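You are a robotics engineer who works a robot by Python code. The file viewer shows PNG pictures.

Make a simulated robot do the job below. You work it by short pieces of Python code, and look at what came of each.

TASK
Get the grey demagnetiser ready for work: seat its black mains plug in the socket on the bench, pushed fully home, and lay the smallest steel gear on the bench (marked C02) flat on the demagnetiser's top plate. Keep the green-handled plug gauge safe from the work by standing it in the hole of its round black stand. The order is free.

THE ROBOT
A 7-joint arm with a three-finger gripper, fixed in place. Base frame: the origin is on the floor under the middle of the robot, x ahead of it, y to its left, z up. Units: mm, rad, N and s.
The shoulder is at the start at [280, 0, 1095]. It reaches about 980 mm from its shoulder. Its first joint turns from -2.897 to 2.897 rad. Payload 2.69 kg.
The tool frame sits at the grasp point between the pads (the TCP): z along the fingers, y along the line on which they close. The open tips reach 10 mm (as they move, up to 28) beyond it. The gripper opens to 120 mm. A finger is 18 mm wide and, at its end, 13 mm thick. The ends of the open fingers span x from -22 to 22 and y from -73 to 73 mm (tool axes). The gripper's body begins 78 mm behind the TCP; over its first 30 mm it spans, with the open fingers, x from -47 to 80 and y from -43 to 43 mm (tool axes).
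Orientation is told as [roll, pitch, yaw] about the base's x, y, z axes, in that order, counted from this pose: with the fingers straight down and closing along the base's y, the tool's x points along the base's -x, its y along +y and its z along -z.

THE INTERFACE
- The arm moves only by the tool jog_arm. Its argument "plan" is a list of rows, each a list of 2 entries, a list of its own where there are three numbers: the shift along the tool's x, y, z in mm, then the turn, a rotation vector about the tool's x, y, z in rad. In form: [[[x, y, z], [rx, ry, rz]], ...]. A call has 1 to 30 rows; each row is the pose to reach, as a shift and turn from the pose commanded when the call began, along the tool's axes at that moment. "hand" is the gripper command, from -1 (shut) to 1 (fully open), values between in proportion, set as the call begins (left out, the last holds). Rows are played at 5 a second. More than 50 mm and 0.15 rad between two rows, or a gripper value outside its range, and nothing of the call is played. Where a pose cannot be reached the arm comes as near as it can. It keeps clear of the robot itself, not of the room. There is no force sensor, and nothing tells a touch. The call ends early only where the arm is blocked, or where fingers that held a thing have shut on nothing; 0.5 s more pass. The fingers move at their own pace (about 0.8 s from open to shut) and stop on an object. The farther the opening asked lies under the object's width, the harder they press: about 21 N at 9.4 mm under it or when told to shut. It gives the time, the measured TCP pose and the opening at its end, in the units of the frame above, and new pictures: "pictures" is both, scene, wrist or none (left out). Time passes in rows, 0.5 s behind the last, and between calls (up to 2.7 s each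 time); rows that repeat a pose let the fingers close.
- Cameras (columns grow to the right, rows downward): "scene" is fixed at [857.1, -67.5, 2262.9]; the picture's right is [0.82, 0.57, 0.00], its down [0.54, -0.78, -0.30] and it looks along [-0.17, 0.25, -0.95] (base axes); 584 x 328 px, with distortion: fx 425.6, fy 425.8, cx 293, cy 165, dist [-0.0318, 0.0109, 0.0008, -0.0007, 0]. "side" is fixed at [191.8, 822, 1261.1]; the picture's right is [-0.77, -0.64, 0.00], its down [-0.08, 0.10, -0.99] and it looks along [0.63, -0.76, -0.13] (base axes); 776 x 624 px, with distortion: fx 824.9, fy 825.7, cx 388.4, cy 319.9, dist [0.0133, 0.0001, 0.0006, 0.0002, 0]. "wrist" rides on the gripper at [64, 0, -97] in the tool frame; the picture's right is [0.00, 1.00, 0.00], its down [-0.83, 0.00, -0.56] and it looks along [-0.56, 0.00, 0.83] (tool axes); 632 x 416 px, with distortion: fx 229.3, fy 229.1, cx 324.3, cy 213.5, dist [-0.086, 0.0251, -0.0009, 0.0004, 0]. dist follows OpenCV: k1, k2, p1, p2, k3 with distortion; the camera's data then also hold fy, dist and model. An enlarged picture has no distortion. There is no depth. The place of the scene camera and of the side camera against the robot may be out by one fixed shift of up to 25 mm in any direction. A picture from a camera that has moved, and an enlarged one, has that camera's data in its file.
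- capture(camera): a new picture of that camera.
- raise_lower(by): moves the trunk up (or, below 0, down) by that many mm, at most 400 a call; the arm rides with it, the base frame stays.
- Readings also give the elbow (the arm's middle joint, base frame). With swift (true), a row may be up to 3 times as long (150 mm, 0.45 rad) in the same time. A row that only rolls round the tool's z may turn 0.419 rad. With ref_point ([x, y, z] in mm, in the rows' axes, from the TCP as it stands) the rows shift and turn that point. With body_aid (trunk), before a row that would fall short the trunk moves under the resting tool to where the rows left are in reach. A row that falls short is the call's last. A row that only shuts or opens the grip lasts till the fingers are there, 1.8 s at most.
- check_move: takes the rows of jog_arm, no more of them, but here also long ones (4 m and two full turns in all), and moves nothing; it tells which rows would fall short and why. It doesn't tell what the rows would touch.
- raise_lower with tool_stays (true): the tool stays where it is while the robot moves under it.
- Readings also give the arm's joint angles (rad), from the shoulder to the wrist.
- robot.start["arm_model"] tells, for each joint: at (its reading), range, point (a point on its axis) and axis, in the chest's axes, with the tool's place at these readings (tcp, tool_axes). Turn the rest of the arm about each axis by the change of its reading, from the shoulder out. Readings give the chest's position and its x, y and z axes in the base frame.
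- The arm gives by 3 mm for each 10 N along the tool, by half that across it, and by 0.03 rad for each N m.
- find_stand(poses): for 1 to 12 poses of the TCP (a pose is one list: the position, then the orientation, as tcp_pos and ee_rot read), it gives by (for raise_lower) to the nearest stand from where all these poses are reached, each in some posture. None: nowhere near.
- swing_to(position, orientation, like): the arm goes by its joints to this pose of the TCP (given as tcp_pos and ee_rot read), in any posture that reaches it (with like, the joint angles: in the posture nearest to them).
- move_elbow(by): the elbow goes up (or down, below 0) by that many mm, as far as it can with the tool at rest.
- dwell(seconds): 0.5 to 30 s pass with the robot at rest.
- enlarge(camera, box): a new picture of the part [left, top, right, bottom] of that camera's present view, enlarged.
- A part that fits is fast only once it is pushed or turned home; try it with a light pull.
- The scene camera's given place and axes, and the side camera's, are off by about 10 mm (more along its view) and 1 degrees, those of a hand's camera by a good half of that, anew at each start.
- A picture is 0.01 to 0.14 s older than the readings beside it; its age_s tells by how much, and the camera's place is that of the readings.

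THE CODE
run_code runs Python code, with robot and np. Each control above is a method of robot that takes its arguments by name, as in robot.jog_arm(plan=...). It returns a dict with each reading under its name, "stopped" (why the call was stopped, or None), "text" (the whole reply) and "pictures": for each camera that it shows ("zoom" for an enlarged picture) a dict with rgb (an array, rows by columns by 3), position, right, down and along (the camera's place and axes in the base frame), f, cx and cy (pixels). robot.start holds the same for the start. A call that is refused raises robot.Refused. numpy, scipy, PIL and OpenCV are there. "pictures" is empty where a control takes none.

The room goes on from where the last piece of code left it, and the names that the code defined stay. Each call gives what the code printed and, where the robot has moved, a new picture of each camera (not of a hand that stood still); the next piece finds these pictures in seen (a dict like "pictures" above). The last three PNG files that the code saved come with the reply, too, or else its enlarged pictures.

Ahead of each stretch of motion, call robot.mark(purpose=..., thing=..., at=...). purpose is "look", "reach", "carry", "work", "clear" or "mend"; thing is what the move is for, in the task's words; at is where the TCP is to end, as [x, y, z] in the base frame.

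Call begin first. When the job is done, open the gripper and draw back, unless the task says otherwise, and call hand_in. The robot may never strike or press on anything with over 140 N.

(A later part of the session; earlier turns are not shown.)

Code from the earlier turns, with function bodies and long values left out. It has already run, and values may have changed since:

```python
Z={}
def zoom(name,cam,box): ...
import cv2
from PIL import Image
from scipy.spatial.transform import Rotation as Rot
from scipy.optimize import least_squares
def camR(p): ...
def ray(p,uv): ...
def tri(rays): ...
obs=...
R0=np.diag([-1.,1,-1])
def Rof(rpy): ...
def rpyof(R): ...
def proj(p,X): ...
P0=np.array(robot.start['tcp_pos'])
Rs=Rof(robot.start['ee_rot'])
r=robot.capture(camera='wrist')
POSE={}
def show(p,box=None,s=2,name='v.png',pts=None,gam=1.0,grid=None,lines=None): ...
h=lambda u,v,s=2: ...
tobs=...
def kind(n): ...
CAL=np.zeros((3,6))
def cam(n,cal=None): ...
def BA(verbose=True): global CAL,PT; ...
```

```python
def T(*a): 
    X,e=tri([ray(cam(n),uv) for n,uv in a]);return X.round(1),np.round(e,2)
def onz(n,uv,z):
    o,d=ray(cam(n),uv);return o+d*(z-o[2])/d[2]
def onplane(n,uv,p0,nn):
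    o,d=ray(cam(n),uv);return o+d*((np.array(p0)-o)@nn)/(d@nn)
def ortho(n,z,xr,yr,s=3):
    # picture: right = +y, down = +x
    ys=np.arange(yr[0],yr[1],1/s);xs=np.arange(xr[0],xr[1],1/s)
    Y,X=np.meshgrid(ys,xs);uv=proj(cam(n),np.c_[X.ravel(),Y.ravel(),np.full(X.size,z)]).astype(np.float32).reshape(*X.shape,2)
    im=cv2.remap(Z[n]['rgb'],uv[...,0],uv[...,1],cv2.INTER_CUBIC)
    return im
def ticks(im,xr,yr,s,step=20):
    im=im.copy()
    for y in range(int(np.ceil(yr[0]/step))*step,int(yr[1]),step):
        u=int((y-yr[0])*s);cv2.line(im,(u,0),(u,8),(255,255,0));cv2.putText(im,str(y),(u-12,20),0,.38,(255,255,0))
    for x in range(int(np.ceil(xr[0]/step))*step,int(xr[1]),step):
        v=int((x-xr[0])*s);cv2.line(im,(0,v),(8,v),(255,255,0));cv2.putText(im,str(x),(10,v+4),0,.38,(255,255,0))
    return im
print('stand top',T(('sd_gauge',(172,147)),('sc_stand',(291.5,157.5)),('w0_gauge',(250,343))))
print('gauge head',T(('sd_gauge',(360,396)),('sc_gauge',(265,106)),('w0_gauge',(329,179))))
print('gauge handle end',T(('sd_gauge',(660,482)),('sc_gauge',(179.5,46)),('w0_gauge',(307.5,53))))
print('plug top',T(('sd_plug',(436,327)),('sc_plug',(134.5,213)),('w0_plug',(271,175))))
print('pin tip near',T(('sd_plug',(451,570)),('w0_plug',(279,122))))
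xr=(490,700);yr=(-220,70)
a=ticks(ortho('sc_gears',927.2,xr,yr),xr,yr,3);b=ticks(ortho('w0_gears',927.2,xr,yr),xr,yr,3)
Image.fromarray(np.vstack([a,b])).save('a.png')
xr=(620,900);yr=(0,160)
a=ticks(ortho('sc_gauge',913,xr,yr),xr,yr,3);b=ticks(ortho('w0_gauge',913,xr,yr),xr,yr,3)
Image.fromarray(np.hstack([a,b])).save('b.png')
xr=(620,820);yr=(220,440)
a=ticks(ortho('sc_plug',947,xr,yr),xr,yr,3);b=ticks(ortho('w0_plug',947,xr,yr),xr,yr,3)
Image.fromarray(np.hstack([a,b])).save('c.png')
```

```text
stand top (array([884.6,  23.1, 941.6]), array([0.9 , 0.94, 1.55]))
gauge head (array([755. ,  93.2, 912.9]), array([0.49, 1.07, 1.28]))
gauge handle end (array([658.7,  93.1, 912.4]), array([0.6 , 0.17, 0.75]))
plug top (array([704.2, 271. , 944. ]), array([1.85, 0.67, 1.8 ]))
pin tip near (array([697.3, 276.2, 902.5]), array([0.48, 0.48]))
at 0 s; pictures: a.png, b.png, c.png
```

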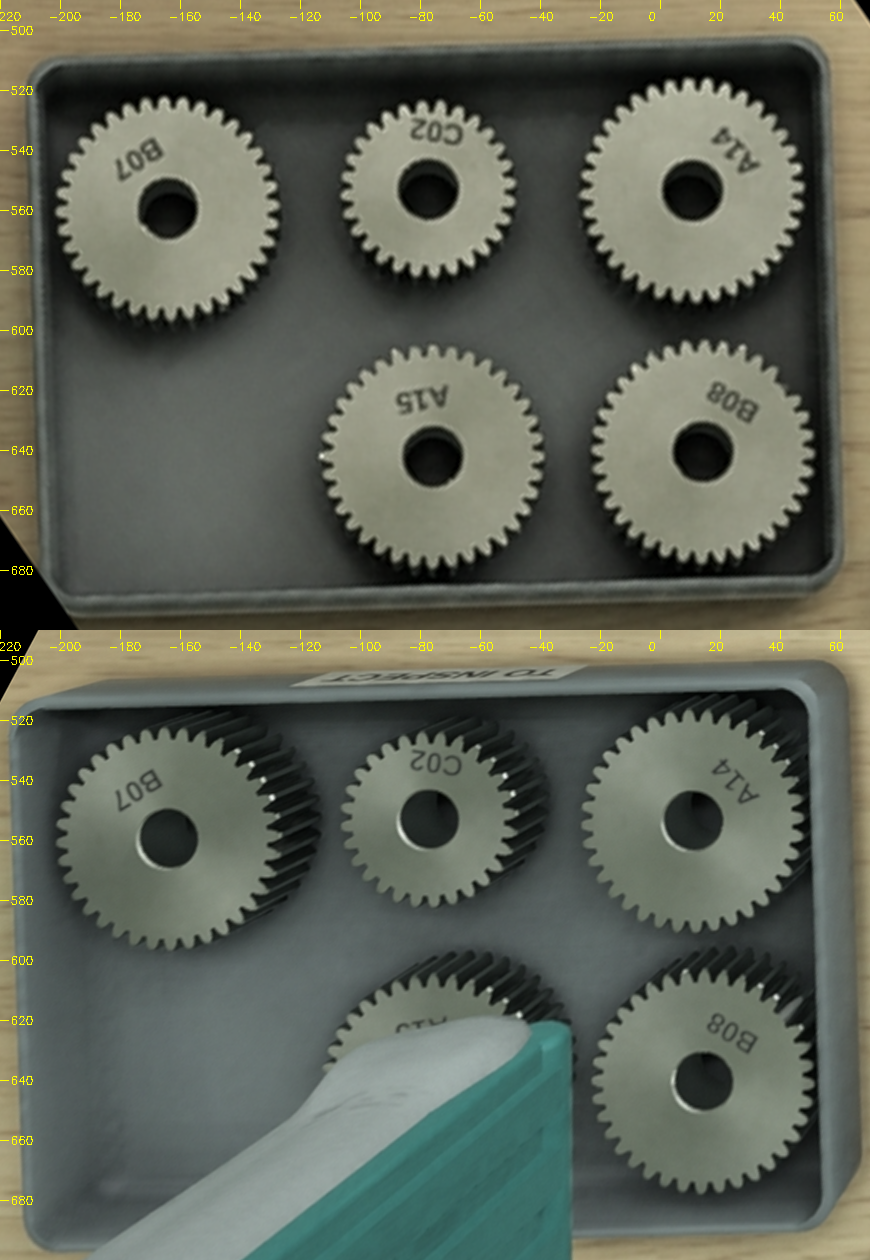

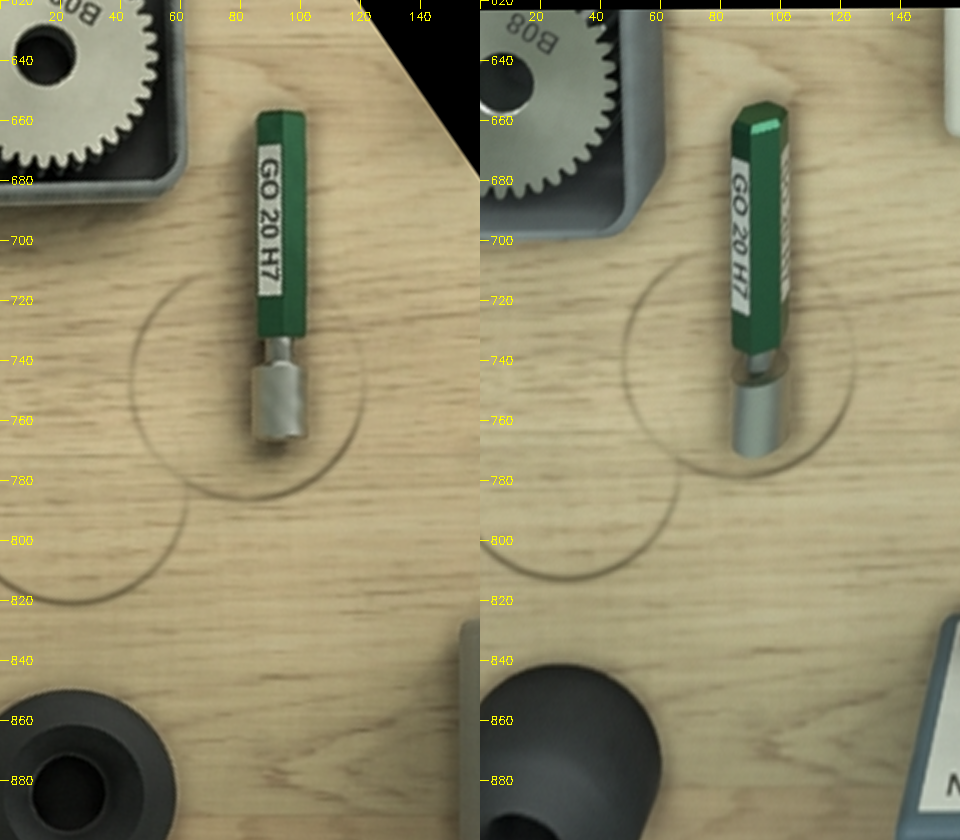

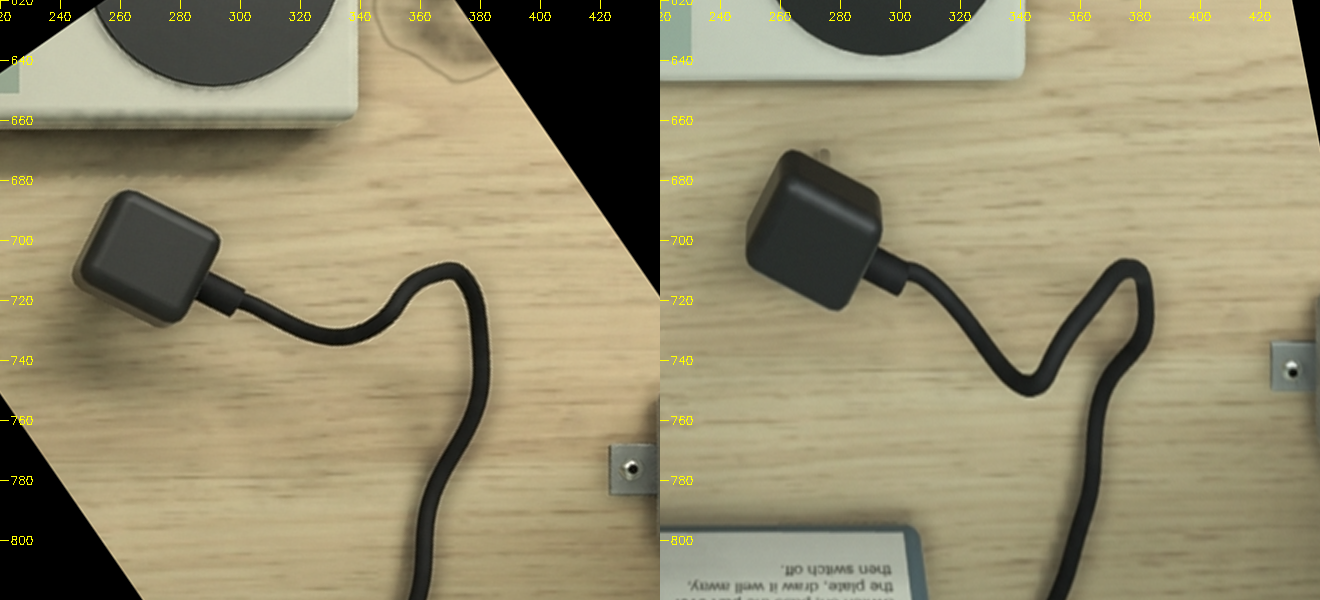

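```python
AM=robot.start['arm_model'];q0=np.array(AM['at']);AP=np.array(AM['point']);AX=np.array(AM['axis']);AX/=np.linalg.norm(AX,axis=1)[:,None];RNG=np.array(AM['range'])
def fk(q,chest=(281.7,1.7,1093.6)):
    R=np.eye(3);t=np.array(chest,float);pts=[];axs=[]
    for i in range(7):
        pts.append(R@AP[i]+t);axs.append(R@AX[i])
        Ri=Rot.from_rotvec(AX[i]*(q[i]-q0[i])).as_matrix()
        t=t+R@(AP[i]-Ri@AP[i]);R=R@Ri
    return R@np.array(AM['tcp'])+t,R@np.array(AM['tool_axes']).T,np.array(pts),np.array(axs)
def ikstep(q,P,R,chest=(281.7,1.7,1093.6)):
    q=q.copy()
    for _ in range(30):
        p,r,pts,axs=fk(q,chest)
        e=np.r_[(P-p)/300,Rot.from_matrix(R@r.T).as_rotvec()]
        if np.linalg.norm(e)<1e-4:break
        J=np.vstack([np.cross(axs,p-pts).T/300,axs.T])
        q=np.clip(q+J.T@np.linalg.solve(J@J.T+1e-4*np.eye(6),e),RNG[:,0],RNG[:,1])
    return q,np.linalg.norm(e)
def sim(q,poses,chest=(281.7,1.7,1093.6)):
    for P,R in poses:
        p,r,_,_=fk(q,chest);rv=Rot.from_matrix(R@r.T).as_rotvec();m=0
        for s in np.linspace(0,1,21)[1:]:
            q,e=ikstep(q,p+(np.array(P)-p)*s,Rot.from_rotvec(rv*s).as_matrix()@r,chest);m=max(m,e)
        pts=fk(q,chest)[2]
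        print(np.round(P),q.round(2),'err %.3f'%m,'elbow',pts[3].round(),'wrist',pts[5].round())
    return q
d2r=np.pi/180
def RY(yaw,pitch=0,roll=0): return Rof([roll*d2r,pitch*d2r,yaw*d2r])
def rows_for(poses,base):
    P,R=base
    return [[(R.T@(np.array(p,float)-P)).tolist(),Rot.from_matrix(R.T@r).as_rotvec().tolist()] for p,r in poses]
print(RY(180,90))
def seq(ya):
    Rg=RY(ya,84);Ps=np.array([884.6,23,990])-Rg[:,2]*19
    return [((553,-77,1000),RY(-41)),((553,-77,938),RY(-41)),((553,-77,1040),RY(-41)),((885,232,1020),RY(-10)),((685,93,1000),RY(0,-5)),((685,93,930),RY(0,-5)),((720,80,1060),RY(ya/2,30)),(Ps+[0,0,60],Rg),(Ps,Rg),(Ps+[0,0,80]-Rg[:,2]*50,Rg),((705,271,1040),RY(63)),((705,271,955),RY(63)),((680,380,1040),RY(120,45)),((660,500,1002),RY(180,90)),((710,500,1002),RY(180,90))]
for ya in (155,-120):
    print(ya);sim(q0,seq(ya))
    try: print(robot.check_move(plan=rows_for(seq(ya),(P0,Rs)))['text'])
    except Exception as e: print(e)
```

```text
[[ 0. -0.  1.]
 [-0. -1. -0.]
 [ 1.  0. -0.]]
155
[ 553  -77 1000] [-0.74  0.01 -1.03  2.48  0.01  0.66  0.43] err 0.000 elbow [ 320.   -8. 1487.] wrist [ 553.  -77. 1235.]
[553 -77 938] [-0.51  0.25 -0.86  2.55  0.44  0.47 -0.01] err 0.000 elbow [ 402.   36. 1468.] wrist [ 553.  -77. 1173.]
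[ 553  -77 1040] [-0.76 -0.15 -0.97  2.42 -0.17  0.82  0.64] err 0.000 elbow [ 275.  -48. 1486.] wrist [ 553.  -77. 1275.]
[ 885  232 1020] [-0.66  0.86 -0.59  1.13  0.46  1.27  0.28] err 0.000 elbow [ 546.  180. 1325.] wrist [ 885.  232. 1255.]
[ 685   93 1000] [-0.83  0.3  -0.69  2.16  0.29  0.68 -0.04] err 0.000 elbow [ 397.   93. 1460.] wrist [ 664.   93. 1234.]
[685  93 930] [-0.71  0.44 -0.56  2.22  0.46  0.5  -0.19] err 0.000 elbow [ 444.  114. 1436.] wrist [ 664.   93. 1164.]
[ 720   80 1060] [-0.77  0.47 -0.49  1.76 -0.25  1.23 -0.94] err 0.000 elbow [ 443.  133. 1429.] wrist [ 745.  195. 1264.]
[ 867.   31. 1052.] [-1.02  0.81 -0.85  2.23 -2.34  0.85  0.2 ] err 0.000 elbow [ 463.  244. 1346.] wrist [ 655.  130. 1077.]
[867.  31. 992.] [-0.97  0.96 -0.76  2.21 -2.32  0.92  0.31] err 0.000 elbow [ 494.  264. 1297.] wrist [ 655.  130. 1017.]
[ 822.   52. 1077.] [-1.17  0.71 -0.89  2.34 -2.25  0.87  0.11] err 0.000 elbow [ 415.  241. 1378.] wrist [ 610.  151. 1102.]
[ 705  271 1040] [-0.86  0.44 -0.39  1.75  0.2   0.99 -0.7 ] err 0.000 elbow [ 421.  143. 1435.] wrist [ 705.  271. 1275.]
[705 271 955] [-0.83  0.56 -0.35  1.84  0.26  0.79 -0.75] err 0.000 elbow [ 451.  169. 1409.] wrist [ 705.  271. 1190.]
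[ 680  380 1040] [-1.26  0.78 -0.39  1.38 -0.44  1.39 -1.  ] err 0.000 elbow [ 386.  284. 1349.] wrist [ 597.  524. 1207.]
[ 660  500 1002] [-1.8   1.09 -0.71  1.78 -1.47  0.95 -0.38] err 0.000 elbow [ 224.  358. 1252.] wrist [ 425.  500. 1002.]
[ 710  500 1002] [-1.71  1.12 -0.74  1.72 -1.53  0.89 -0.37] err 0.000 elbow [ 256.  367. 1240.] wrist [ 475.  500. 1002.]
every row is in reach
-120
[ 553  -77 1000] [-0.74  0.01 -1.03  2.48  0.01  0.66  0.43] err 0.000 elbow [ 320.   -8. 1487.] wrist [ 553.  -77. 1235.]
[553 -77 938] [-0.51  0.25 -0.86  2.55  0.44  0.47 -0.01] err 0.000 elbow [ 402.   36. 1468.] wrist [ 553.  -77. 1173.]
[ 553  -77 1040] [-0.76 -0.15 -0.97  2.42 -0.17  0.82  0.64] err 0.000 elbow [ 275.  -48. 1486.] wrist [ 553.  -77. 1275.]
[ 885  232 1020] [-0.66  0.86 -0.59  1.13  0.46  1.27  0.28] err 0.000 elbow [ 546.  180. 1325.] wrist [ 885.  232. 1255.]
[ 685   93 1000] [-0.83  0.3  -0.69  2.16  0.29  0.68 -0.04] err 0.000 elbow [ 397.   93. 1460.] wrist [ 664.   93. 1234.]
[685  93 930] [-0.71  0.44 -0.56  2.22  0.46  0.5  -0.19] err 0.000 elbow [ 444.  114. 1436.] wrist [ 664.   93. 1164.]
[ 720   80 1060] [-0.49  0.51 -0.73  1.78  0.71  1.43  0.55] err 0.000 elbow [ 485.   82. 1423.] wrist [ 779.  -22. 1264.]
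[ 875.    7. 1052.] [ 0.07  0.82 -0.44  1.82  1.8   1.67  0.6 ] err 0.000 elbow [ 589.  -36. 1338.] wrist [ 758. -196. 1077.]
[875.   7. 992.] [ 0.09  0.94 -0.42  1.8   1.83  1.69  0.5 ] err 0.000 elbow [ 616.  -43. 1298.] wrist [ 758. -196. 1017.]
[ 850.  -36. 1077.] [ 0.13  0.77 -0.49  1.83  1.73  1.74  0.62] err 0.000 elbow [ 574.  -55. 1353.] wrist [ 733. -239. 1102.]
[ 705  271 1040] [-0.16  0.46  0.54  1.75  2.86 -1.    2.85] err 0.038 elbow [ 480.   53. 1431.] wrist [ 705.  271. 1275.]
[705 271 955] [-0.2   0.58  0.49  1.84  2.78 -0.81  2.92] err 0.000 elbow [ 517.   68. 1404.] wrist [ 705.  271. 1190.]
[ 680  380 1040] [-0.76  0.79  0.45  1.38  2.23 -1.64  2.45] err 0.000 elbow [ 489.  222. 1347.] wrist [ 597.  524. 1206.]
[ 660  500 1002] [-1.16  0.94  0.18  1.78  1.23 -1.57  2.68] err 0.000 elbow [ 411.  313. 1298.] wrist [ 425.  500. 1002.]
[ 710  500 1002] [-1.1   0.95  0.15  1.72  1.17 -1.49  2.66] err 0.000 elbow [ 432.  308. 1291.] wrist [ 475.  500. 1002.]
every row is in reach
at 0 s; pictures: scene, wrist, side
```

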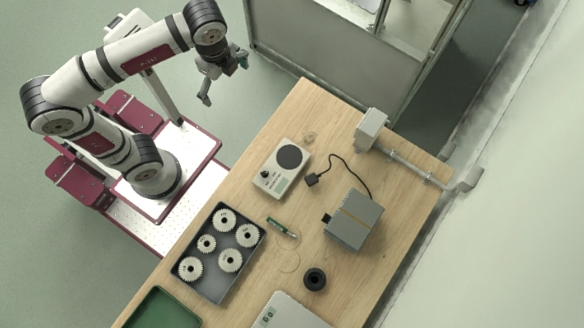

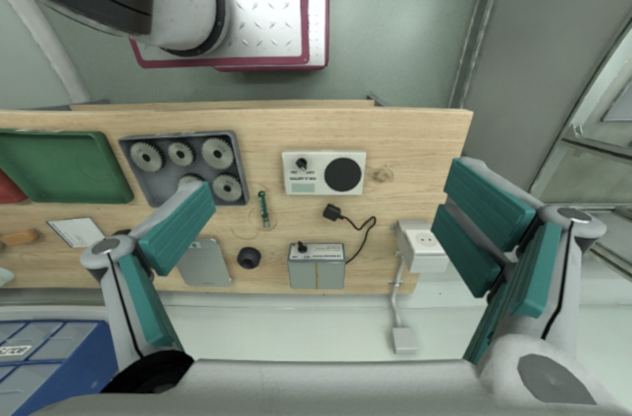

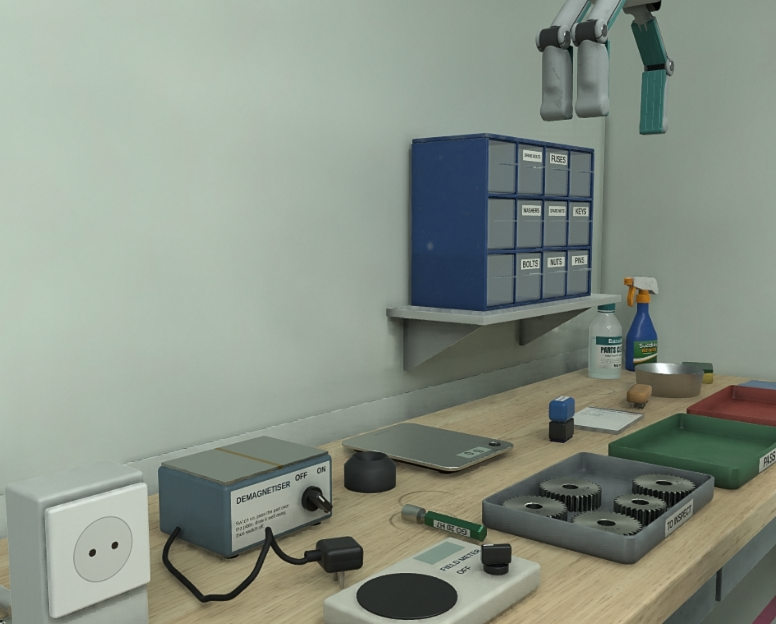

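```python
from scipy.special import comb
CMD=[P0.copy(),Rs.copy()];MEAS=[P0.copy(),Rs.copy()];LAST=robot.start
def slerp(Ra,Rb,s): return Rot.from_rotvec(Rot.from_matrix(Rb@Ra.T).as_rotvec()*s).as_matrix()@Ra
def bez(ctrl,s):
    c=[(np.array(p,float),r) for p,r in ctrl]
    while len(c)>1: c=[(a[0]*(1-s)+b[0]*s,slerp(a[1],b[1],s)) for a,b in zip(c[:-1],c[1:])]
    return c[0]
def path(ctrl,v=42,w=0.135,ramp=2.5,start=None):
    ctrl=[tuple(CMD) if start is None else start]+list(ctrl)
    S=np.linspace(0,1,201);D=[bez(ctrl,s) for s in S]
    c=np.r_[0,np.cumsum([max(np.linalg.norm(b[0]-a[0])/v,Rot.from_matrix(b[1]@a[1].T).magnitude()/w,1e-9) for a,b in zip(D[:-1],D[1:])])]
    for n in range(1,200):
        i=np.arange(n);sp=np.minimum(1,np.minimum((i+.8)/ramp,(n-i-.4)/ramp))
        if sp.sum()>=c[-1]:break
    u=np.cumsum(sp)/sp.sum()*c[-1]
    return [bez(ctrl,s) for s in np.interp(u,c,S)]
def play(poses,hand=None,check=True,**kw):
    global LAST
    rows=rows_for(poses,CMD)
    assert len(rows)<=30,len(rows)
    if check:
        t=robot.check_move(plan=rows)['text']
        if 'every row is in reach' not in t: print('NOT PLAYED',t);return None
    if hand is not None: kw['hand']=hand
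    r=robot.jog_arm(plan=rows,**kw);LAST=r
    CMD[:]=[np.array(poses[-1][0],float),poses[-1][1]]
    MEAS[:]=[np.array(r['tcp_pos']),Rof(r['ee_rot'])]
    print(len(rows),'rows; stopped',r['stopped'],'t',r['time_s'],'tcp',r['tcp_pos'],r['ee_rot'],'open',r['opening'],'\n q',r['joint angles'],'elbow',r['elbow'],'chest',r['chest position'],'\n meas-cmd',MEAS[0]-CMD[0],Rot.from_matrix(MEAS[1]@CMD[1].T).as_rotvec())
    if r['stopped']: print(r['text'])
    return r
op=lambda mm:mm/60-1
def zoom(name,camn,box):
    Z[name]=robot.enlarge(camera=camn,box=[int(b) for b in box])['pictures']['zoom'];POSE[name]=(MEAS[0].copy(),MEAS[1].copy());return Z[name]
def cap(name,camn):
    Z[name]=robot.capture(camera=camn)['pictures'][camn];POSE[name]=(MEAS[0].copy(),MEAS[1].copy());return Z[name]
Rgear=RY(-41)
robot.mark(purpose='reach',thing='steel gear C02',at=[553,-77,938])
play(path([((540,0,1150),RY(-35)),((553,-77,1080),Rgear),((553,-77,985),Rgear)]),hand=op(67));
```

```text
15 rows; stopped None t 4.1 tcp [550.9, -78.9, 986.4] [-0.001, 0.001, -0.72] open 67.1 
 q [-0.703, 0.054, -1.009, 2.498, 0.08, 0.618, 0.349] elbow [334.7, 0.1, 1486.8] chest [281.8, 1.4, 1093.4] 
 meas-cmd [-2.1 -1.9  1.4] [-0.     0.001 -0.004]
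at 4 s; pictures: scene, wrist, side
```

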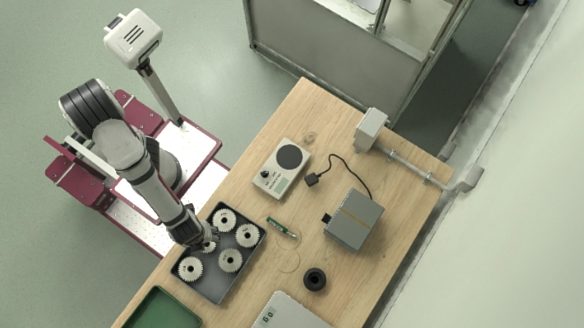

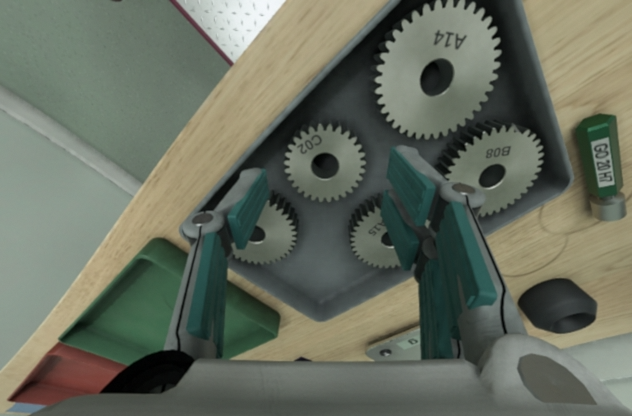

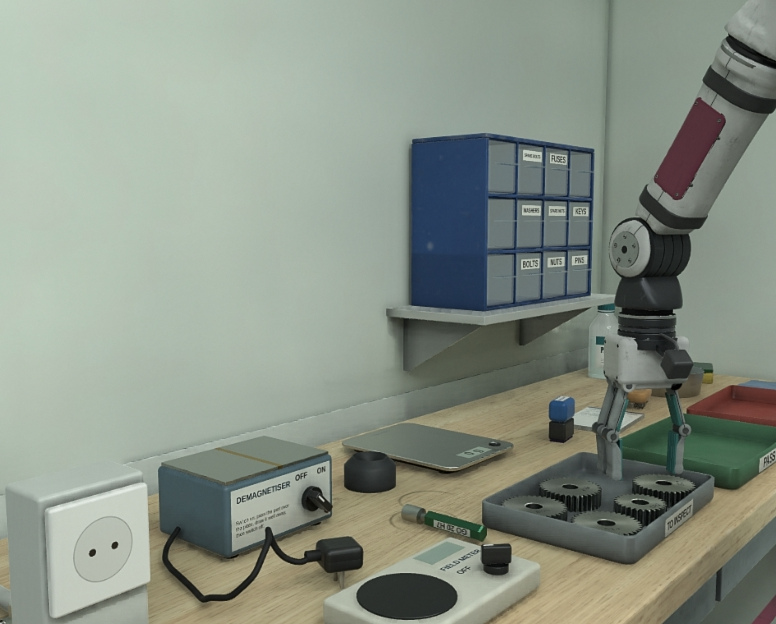

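```python
zoom('w1_g','wrist',[225,120,435,260]);zoom('w1_g2','wrist',[380,20,632,230]);zoom('sd1_grip','side',[560,400,730,530]);
zoom('sd1_wrist','side',[540,200,760,400]);zoom('w1_stand','wrist',[495,255,615,345]);cap('w1','wrist')
for n in ['w0_f1','w1']:
    P,R=POSE[n];print(R.T@(Z[n]['position']-P),(R.T@camR(Z[n])).T.round(4).tolist())
for n,f in [('w1_g','a.png'),('w1_g2','b.png')]:
    pts=proj(cam(n),[PT[k] for k in ['C02','A14','B08','A15','B07']]);print(pts)
    show(Z[n],s=2,name=f,pts=pts,grid=50)
show(Z['sd1_grip'],s=1,name='c.png',pts=proj(cam('sd1_grip'),[MEAS[0]+MEAS[1]@np.array(t) for t in [(9,-33.5,25),(-9,-33.5,25),(22,33.5,25),(-22,33.5,25)]]));
```

```text
[ 65.296  -0.135 -95.635] [[0.0024, 1.0, -0.0008], [-0.8305, 0.0016, -0.557], [-0.557, 0.002, 0.8305]]
[ 64.113   0.553 -96.037] [[0.0066, 0.9999, -0.0003], [-0.8314, 0.0053, -0.5557], [-0.5557, 0.0038, 0.8314]]
[[ 311.877  128.297]
 [ 663.753 -157.019]
 [ 826.572  155.98 ]
 [ 511.181  343.093]
 [  99.132  329.095]]
[[  -7.106  286.39 ]
 [ 217.048  104.637]
 [ 320.767  304.025]
 [ 119.855  423.22 ]
 [-142.63   414.304]]
at 4 s; pictures: a.png, b.png, c.png
```

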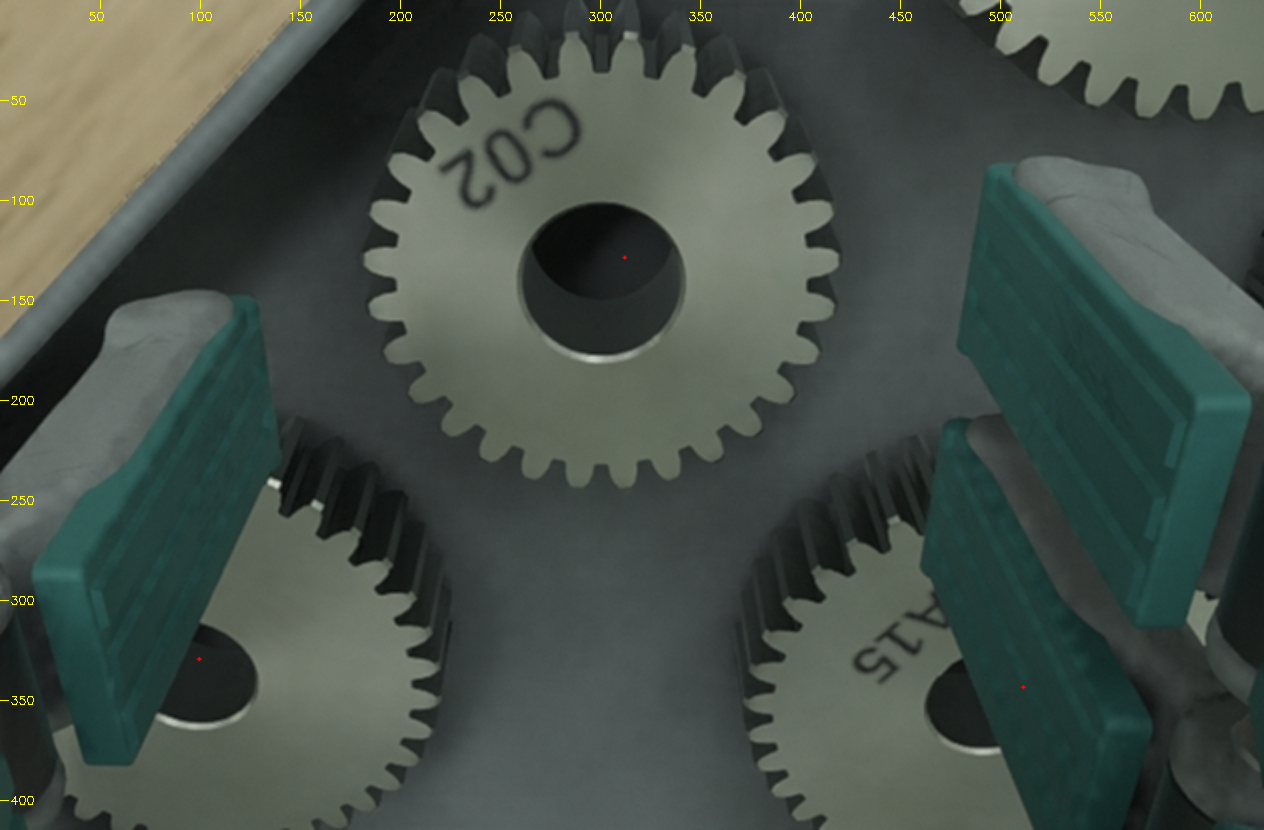

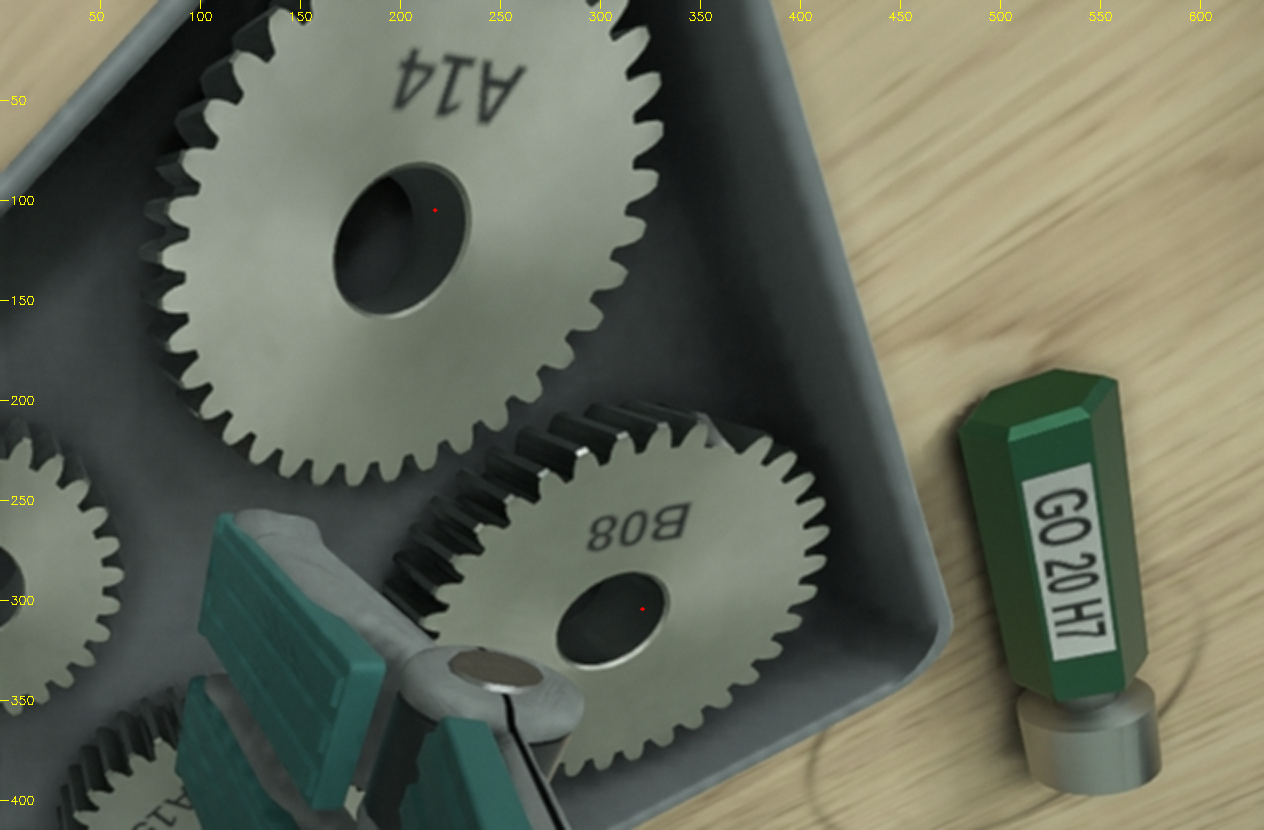

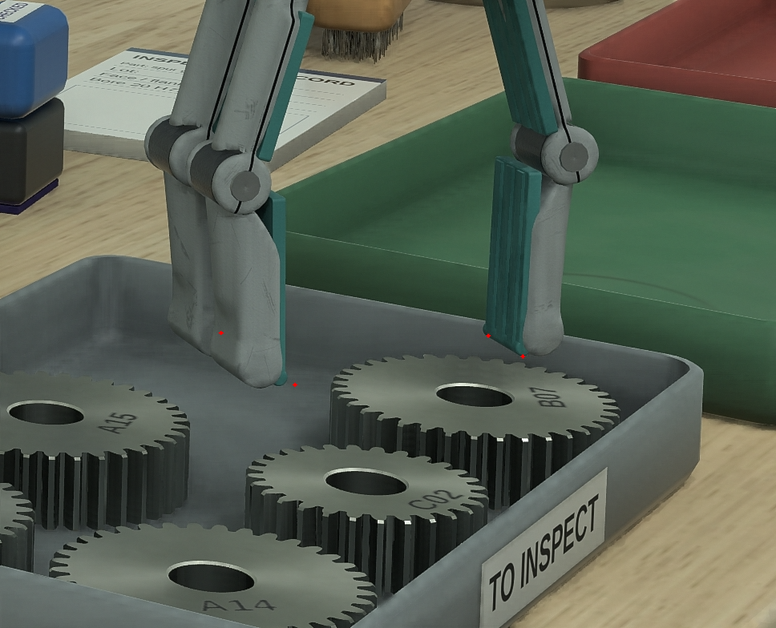

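```python
from scipy.ndimage import map_coordinates,gaussian_filter
from scipy.sparse import lil_matrix
def gray(n,sg=0.6): return gaussian_filter(Z[n]['rgb'].astype(float).mean(2),sg)
def circfit(n,C,r0,e1=(1,0,0),e2=(0,1,0),sign=1,win=(5,2,1.2),angs=None):
    g=gray(n);p=cam(n);C=np.array(C,float);e1=np.array(e1,float);e2=np.array(e2,float);r=r0
    A=np.linspace(0,2*np.pi,72,endpoint=False) if angs is None else angs
    for w in win:
        rr=np.linspace(max(r-w,0.1),r+w,81);Q=[]
        for a in A:
            d=np.cos(a)*e1+np.sin(a)*e2;uv=proj(p,C+rr[:,None]*d)
            if uv.min()<1 or uv[:,0].max()>g.shape[1]-2 or uv[:,1].max()>g.shape[0]-2:continue
            v=np.gradient(gaussian_filter(map_coordinates(g,uv[:,::-1].T,order=1),3))*sign
            Q.append(rr[v.argmax()]*np.array([np.cos(a),np.sin(a)]))
        Q=np.array(Q)
        s=least_squares(lambda x:np.linalg.norm(Q-x[:2],axis=1)-x[2],[0,0,r],loss='cauchy',f_scale=.3)
        C=C+s.x[0]*e1+s.x[1]*e2;r=s.x[2]
    return tuple(proj(p,C)[0]),r,C,np.median(np.abs(s.fun))
def setobs(k,n,uv):
    obs[k]=[o for o in obs.get(k,[]) if o[0]!=n]+[(n,tuple(uv))]
setobs('C02','w1_g',(300.5,142));setobs('A14','w1_g2',(201,121));setobs('B08','w1_g2',(306,310))
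setobs('C02','sd1_grip',(367,481));setobs('A14','sd1_grip',(212,577));setobs('B07','sd1_grip',(474,394));setobs('A15','sd1_grip',(45,412))
for k in ['A14','C02','B07','B08','A15']:
    for n,uv in list(obs[k]):
        u2,r,C,m=circfit(n,onz(n,uv,927.2),10,win=(2.5,1.2));print(k,n,np.round(uv,1),np.round(u2,1),round(r,2),round(m,2));setobs(k,n,u2)
# stations
ST={0:dict(P=P0,R=Rs,pic='w0_f1'),1:dict(P=MEAS[0].copy(),R=MEAS[1].copy(),pic='w1')}
SOF={n:(0 if np.allclose(POSE.get(n,(P0,))[0],P0) else 1) for n in Z}
a_=np.arcsin(.5565);RM=np.array([[0,1,0],[-np.cos(a_),0,-np.sin(a_)],[-np.sin(a_),0,np.cos(a_)]]).T;TM=np.array([64.3,0,-96.6])
DS={0:np.zeros(6),1:np.zeros(6)}
def orth(R):
    u,_,vt=np.linalg.svd(R);return u@vt
rv=lambda v:cv2.Rodrigues(np.array(v,float))[0]
lg=lambda R:Rot.from_matrix(R).as_rotvec()
def spose(s,ds=None):
    d=(DS if ds is None else ds)[s];return ST[s]['P']+d[:3],rv(d[3:])@ST[s]['R']
RF={1:orth(camR(Z['sd_sock'])),2:orth(camR(Z['sc_sock']))}
def cam(n,cal=None,ds=None):
    cal=CAL if cal is None else cal
    p=dict(Z[n]);k=kind(n)
    if k==0:
        P,R=spose(SOF[n],ds);p['position']=P+R@(TM+RM@cal[0,:3]);Rc=R@RM@rv(cal[0,3:])
    else:
        p['position']=np.array(p['position'])+cal[k,:3];Rc=RF[k]@rv(cal[k,3:])
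    p['right'],p['down'],p['along']=Rc.T
    return p
def station():
    global CUR
    CUR=max(ST)+1;ST[CUR]=dict(P=MEAS[0].copy(),R=MEAS[1].copy(),pic='w%d'%CUR,cmd=(CMD[0].copy(),CMD[1].copy()));DS[CUR]=np.zeros(6);cap('w%d'%CUR,'wrist');return CUR
CUR=1;ST[1]['cmd']=(CMD[0].copy(),CMD[1].copy());ST[0]['cmd']=(P0,Rs)
def zoom(name,camn,box):
    Z[name]=robot.enlarge(camera=camn,box=[int(b) for b in box])['pictures']['zoom'];SOF[name]=CUR;return Z[name]
def cap(name,camn):
    Z[name]=robot.capture(camera=camn)['pictures'][camn];SOF[name]=CUR;return Z[name]
# finger parameters per station: (dy single, dy double, dz)
FG={0:np.zeros(3),1:np.zeros(3)};FS={0:(.4,.4,.5),1:(1,1,3)}
tobs+= [('w1_g',h(256,296),(9,-33.5,25)),('w1_g',h(281,462),(-9,-33.5,25)),('w1_g',h(985,164),(22,33.5,25)),('w1_g',h(957,349),(4,33.5,25)),('w1_g',h(944,419),(-4,33.5,25)),('w1_g',h(921,569),(-22,33.5,25)),
 ('sd1_grip',(519,353),(9,-33.5,25)),('sd1_grip',(484,334),(-9,-33.5,25)),('sd1_grip',(287,384),(22,33.5,25))]
FLAT=[['dFP','dBP','dBM','dFM'],['mPP','mPM','mMM','mMP'],['A14','C02','B07','B08','A15']]
def BA(verbose=True,showpts=True):
    global CAL,PT,SD
    names=[k for k in obs if len(obs[k])>1];sts=list(ST);fs=list(FG);idx={k:i for i,k in enumerate(names)}
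    by={}
    for k in names:
        for n,uv in obs[k]: by.setdefault(n,[]).append((idx[k],uv))
    by={n:(np.array([a for a,b in v]),np.array([b for a,b in v],float)) for n,v in by.items()}
    o1=18+6*len(sts);o2=o1+3*len(fs)
    x0=np.r_[CAL.ravel(),np.concatenate([DS[s] for s in sts]),np.concatenate([FG[s] for s in fs]),np.concatenate([PT[k] if k in PT else tri([ray(cam(n),uv) for n,uv in obs[k]])[0] for k in names])]
    GR={s:orth(camR(Z[ST[s]['pic']])) for s in sts}
    def res(x,det=False):
        cal=x[:18].reshape(3,6);ds=dict(zip(sts,x[18:o1].reshape(-1,6)));fg=dict(zip(fs,x[o1:o2].reshape(-1,3)));P=x[o2:].reshape(-1,3);out=[];C={}
        def c(n):
            if n not in C:C[n]=cam(n,cal,ds)
            return C[n]
        for n,(ii,uv) in by.items():
            e=proj(c(n),P[ii])-uv;out.append(e.ravel()/0.7)
            if det:
                for j in np.where(np.abs(e).max(1)>1.8)[0]:print(names[ii[j]],n,e[j])
        for n,uv,t in tobs:
            s=SOF[n];Pp,R=spose(s,ds);f=fg[s];X=Pp+R@(np.array(t)+[0,f[0] if t[1]<0 else f[1],f[2]]);p=c(n);e=proj(p,X)[0]-uv
            mm=e*((X-p['position'])@p['along'])/p['f'];out.append(mm/(0.35 if kind(n)==0 else (.6 if kind(n)==1 else 1.5)))
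            if det and np.abs(mm).max()>.6:print(n,t,mm)
        for s in sts:
            out+= [ds[s][:3]/.6,ds[s][3:]/.002];Pp,R=spose(s,ds)
            E=GR[s]@(R@RM).T
            out+= [(Pp+R@TM-Z[ST[s]['pic']]['position'])/.8,np.array([E[2,1]-E[1,2],E[0,2]-E[2,0],E[1,0]-E[0,1]])/2/.003]
        for s in fs: out.append(fg[s]/np.array(FS[s]))
        out+=[cal[0,:3]/5,cal[0,3:]/.008,cal[1,3:]/.015,cal[2,3:]/.015,(cal[1,:3]-cal[2,:3])/14,(cal[1,:3]+cal[2,:3])/30]
        for g in FLAT:
            zz=P[[idx[k] for k in g if k in idx],2];out.append((zz-zz.mean())/.2)
        return np.concatenate(out)
    s=least_squares(res,x0,x_scale='jac',loss='soft_l1',max_nfev=40,ftol=1e-6)
    res(s.x,verbose)
    CAL=s.x[:18].reshape(3,6);PT.update(dict(zip(names,s.x[o2:].reshape(-1,3))));DS.update(dict(zip(sts,s.x[18:o1].reshape(-1,6))));FG.update(dict(zip(fs,s.x[o1:o2].reshape(-1,3))))
    sd=np.sqrt(np.diag(np.linalg.inv(s.jac.T@s.jac)))
    print(CAL,s.cost,len(s.fun));print(sd[:18].reshape(3,6));print('DS',DS);print('FG',FG)
    if showpts:
        for i,k in enumerate(names):
            if not k.startswith('t_'):print(k,PT[k].round(1),sd[o2+3*i:o2+3+3*i].round(1))
BA()
P,R=spose(1);print('C02 in tool',R.T@(PT['C02']-P))
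```

```text
A14 sd_gears [423 368] [422.7 369.1] 9.56 0.11
A14 sc_gears [305  74] [304.8  74.3] 10.11 0.11
A14 w0_gears [469.5 148. ] [469.7 148.3] 9.84 0.14
A14 w1_g2 [201 121] [199.4 120.4] 9.92 0.16
A14 sd1_grip [212 577] [210.8 577.9] 9.55 0.17
C02 sd_gears [528 304] [527.7 304.5] 9.46 0.21
C02 sc_gears [253 144] [252.6 143.6] 10.11 0.1
C02 w0_gears [305 146] [305.5 146.6] 9.75 0.09
C02 w1_g [300.5 142. ] [300.4 140.1] 9.87 0.11
C02 sd1_grip [367 481] [365.5 482.7] 9.49 0.24
B07 sd_gears [602 245] [601.3 245.6] 9.47 0.25
B07 sc_gears [205 218] [204.6 218.2] 10.03 0.15
B07 w0_gears [149 157] [148.7 157.3] 9.71 0.14
B07 sd1_grip [474 394] [473.8 396. ] 9.47 0.19
B08 sd_gears [198 316] [198.8 317.7] 9.53 0.17
B08 sc_gears [374 119] [373.5 118.8] 10.08 0.12
B08 w0_gears [513 294] [513.7 293.1] 9.68 0.11
B08 w1_g2 [306 310] [304.6 309.7] 9.7 0.14
A15 sd_gears [311 257] [310.5 257.6] 9.47 0.28
A15 sc_gears [323 192] [322.2 192.4] 10.09 0.12
A15 sd1_grip [ 45 412] [ 46.  413.6] 9.5 0.18
sd_grip0 (9, -60, 10) [-1.051 -0.88 ]
sc_grip0 (-9, -60, 10) [0.163 0.884]
sc_grip0 (-22, 60, 10) [-0.466  0.843]
[[ -0.946   3.323   5.497   0.006  -0.002  -0.004]
 [-14.034   9.086 -12.296   0.01   -0.001  -0.001]
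 [  8.666   3.324 -14.817  -0.005   0.001   0.003]] 30.18758709662328 217
[[0.544 0.463 0.606 0.003 0.002 0.002]
 [1.759 1.816 1.275 0.001 0.002 0.002]
 [5.655 4.137 2.808 0.004 0.004 0.002]]
DS {0: array([-0.362, -0.446, -0.266, -0.   , -0.   , -0.   ]), 1: array([ 0.247,  0.592, -0.228,  0.001, -0.   ,  0.002])}
FG {0: array([-0.433,  0.405, -0.054]), 1: array([-0.807,  0.494,  1.039])}
holeP [740.5 509.5 998.7] [1.4 1.2 1.1]
holeM [740.2 490.6 998.8] [1.4 1.2 1.1]
A14 [554.    7.5 923.5] [0.6 0.7 0.9]
C02 [553.3 -81.5 923.6] [0.7 0.8 0.9]
B07 [ 559.6 -169.4  923.6] [0.8 1.  0.9]
B08 [641.9  10.6 923.4] [0.8 0.8 0.9]
A15 [643.3 -80.1 923.5] [0.8 1.  0.9]
screw1 [776.6 446.4 901.6] [1.5 1.3 1.7]
dFP [833.4 305.8 984.4] [1.2 1.1 1.1]
dBP [944.4 306.  984.6] [1.5 1.4 1.2]
dBM [945.  154.4 984.5] [1.4 1.3 1.1]
dFM [833.8 154.7 984.5] [1.1 1.2 1.1]
dSF [833.5 230.3 984.6] [1.1 1.1 1.1]
dSB [943.9 230.5 984.6] [1.4 1.3 1.2]
mPP [650.1 228.2 927.6] [0.9 0.9 1. ]
mPM [650.2 172.6 927.7] [0.9 0.9 1. ]
mMM [626.6 172.3 927.8] [0.8 0.9 1. ]
mMP [626.5 228.1 927.7] [0.9 0.8 1. ]
C02 in tool [-3.808 -0.912 62.606]
at 4 s; pictures: none, as the robot has not moved
```

```python
CMD[:]=list(spose(1))
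G=np.array([553.5,-81.5,935.0])
robot.mark(purpose='reach',thing='steel gear C02',at=G.tolist())
poses=[(G+[-.5,.7,43],Rgear),(G+[0,0,31],Rgear),(G+[0,0,19],Rgear),(G+[0,0,9],Rgear),(G+[0,0,3],Rgear),(G,Rgear)]
if play(poses):
    station();zoom('w2_g','wrist',[205,130,455,300]);zoom('sd2_grip','side',[570,440,710,550])
```

```text
6 rows; stopped None t 5.8 tcp [553.9, -82.8, 935.2] [-0.002, 0.001, -0.717] open 67.1 
 q [-0.515, 0.271, -0.881, 2.538, 0.464, 0.476, -0.049] elbow [406.4, 36.5, 1466.3] chest [281.6, 1.5, 1093.9] 
 meas-cmd [ 0.4 -1.3  0.2] [-0.001  0.002 -0.001]
at 6 s; pictures: scene, wrist, side, 044_zoom.png, 045_zoom.png
```

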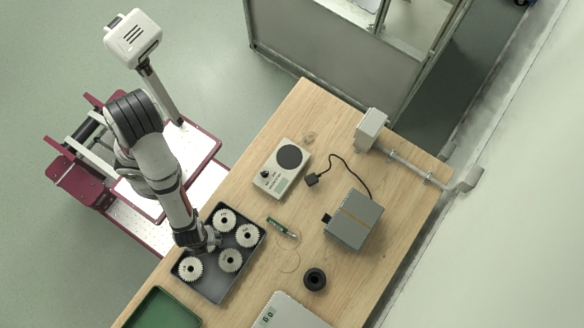

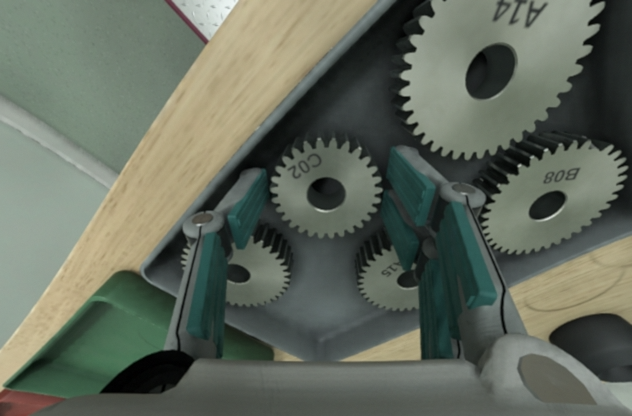

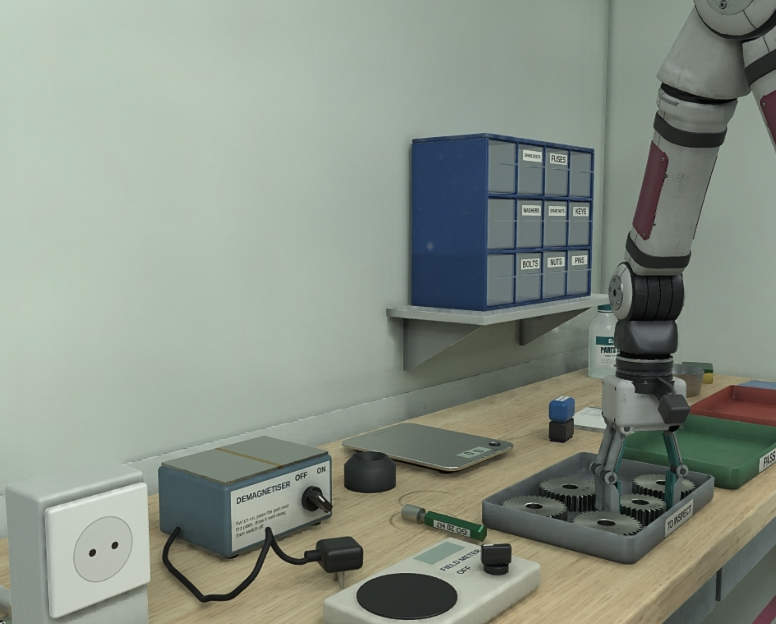

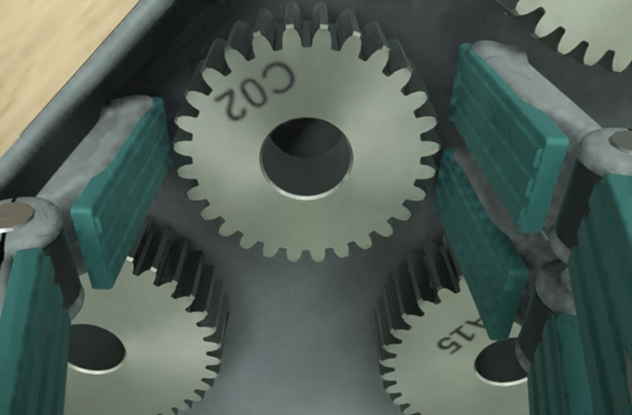

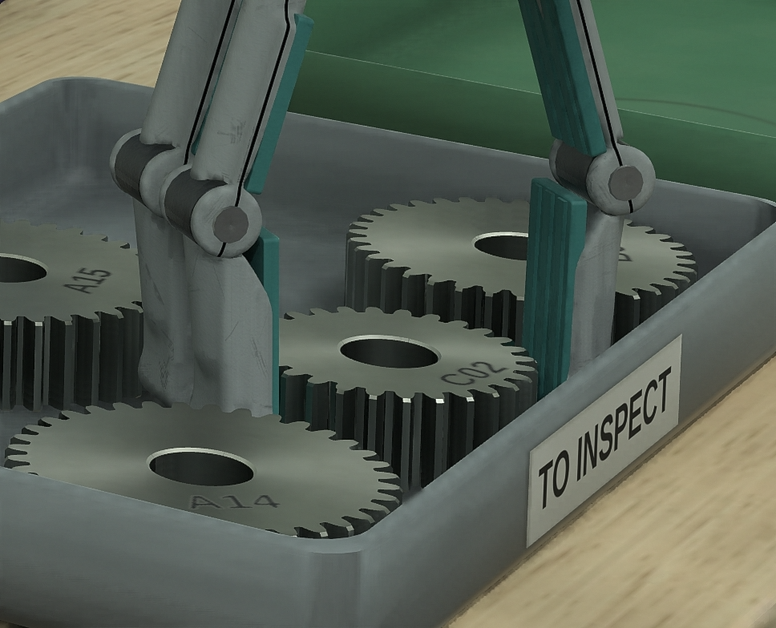

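```python
zoom('w2_a','wrist',[420,20,560,125]);zoom('w2_b','wrist',[490,160,610,245])
for k,n in [('C02','w2_g'),('A14','w2_a'),('B08','w2_b')]:
    u2,r,C,m=circfit(n,PT[k],10,win=(3,1.5,1.2));print(k,C-PT[k],r,m);setobs(k,n,u2)
# gear thickness from the side picture
o=PT['C02']; d=cam('sd2_grip')['position']-o; d[2]=0; d/=np.linalg.norm(d)
print(onplane('sd2_grip',(408,399),o+d*29.5,d),onplane('sd2_grip',(409,492),o+d*29.5,d))
play([tuple(CMD)]*2,hand=-1,check=False)
station();zoom('w3_g','wrist',[205,130,455,300]);
```

```text
C02 [-0.3   -1.002  0.   ] 9.991443090419308 0.09175703317001371
A14 [-0.343 -2.098  0.   ] 10.090640875769905 0.14988514684462473
B08 [-1.163 -2.175  0.   ] 9.782241852625917 0.03292209442343452
[538.273 -55.761 923.9  ] [537.447 -56.101 904.162]
2 rows; stopped None t 6.8 tcp [554.3, -81.9, 934.3] [0.003, 0.003, -0.717] open 59.2 
 q [-0.501, 0.267, -0.873, 2.541, 0.475, 0.471, -0.065] elbow [407.2, 33.1, 1465.8] chest [281.8, 1.5, 1093.8] 
 meas-cmd [ 0.8 -0.4 -0.7] [ 0.004  0.    -0.001]
at 7 s; pictures: scene, wrist, side, 047_zoom.png, 048_zoom.png, 051_zoom.png
```

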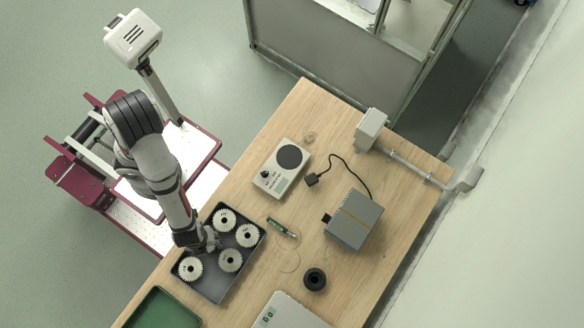

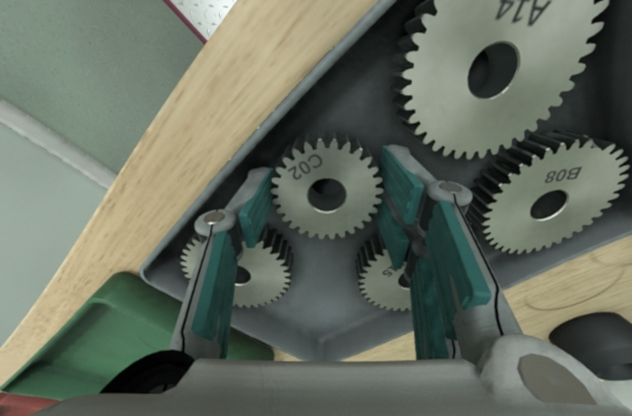

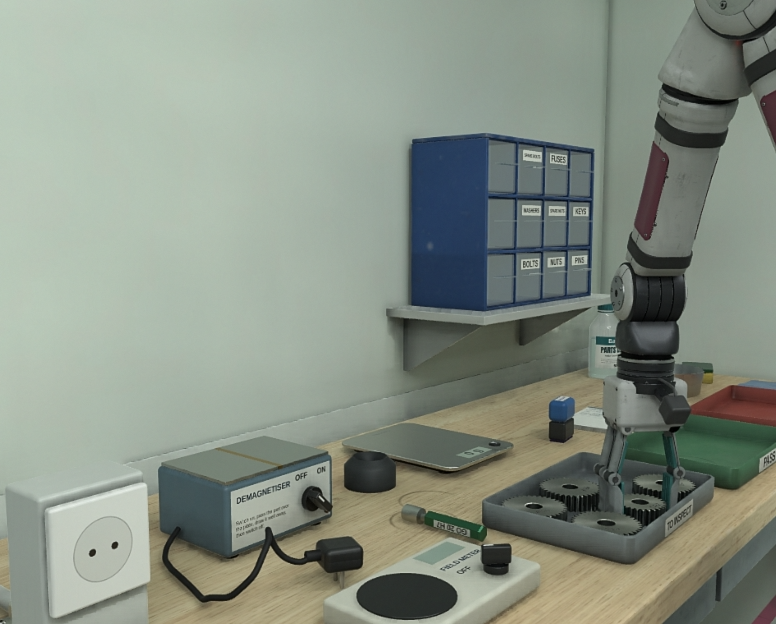

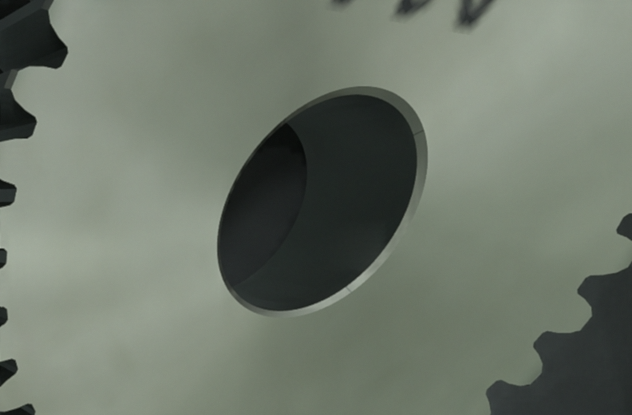

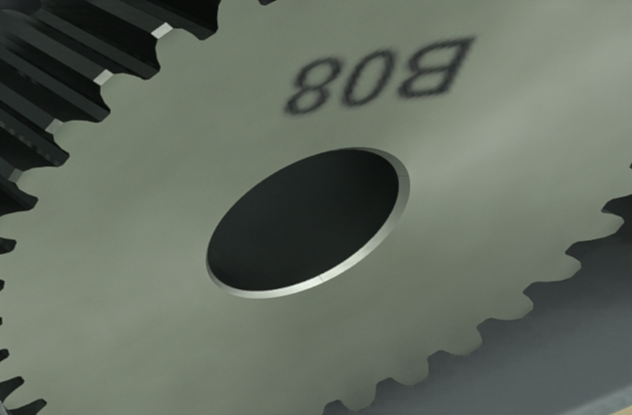

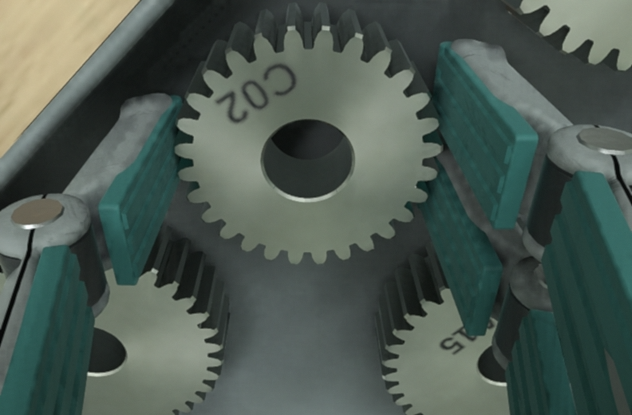

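```python
Rd=RY(-10);D=np.array([888.5,230.,1015.5])
robot.mark(purpose='carry',thing='steel gear C02',at=D.tolist())
up=[(G+[0,0,z],Rgear) for z in (6,20,42)]
rest=path([(G+[0,0,140],Rgear),(D+[-120,-110,90],RY(-20)),(D+[0,0,75],Rd),(D+[0,0,14],Rd)],v=38,start=up[-1],ramp=2.0)
if play(up+rest):
    station();zoom('w4_g','wrist',[205,130,455,300]);zoom('sd4_grip','side',[150,380,340,520]);zoom('sd4_wrist','side',[130,150,400,420])
```

```text
19 rows; stopped None t 11.7 tcp [889.4, 229.6, 1031.4] [0.001, -0.001, -0.176] open 59.2 
 q [-0.661, 0.869, -0.625, 1.098, 0.482, 1.307, 0.269] elbow [545.8, 178.3, 1323.0] chest [280.8, 0.8, 1093.8] 
 meas-cmd [ 0.9 -0.4  1.9] [ 0.001 -0.001 -0.001]
at 12 s; pictures: scene, wrist, side, 056_zoom.png, 057_zoom.png, 058_zoom.png
```

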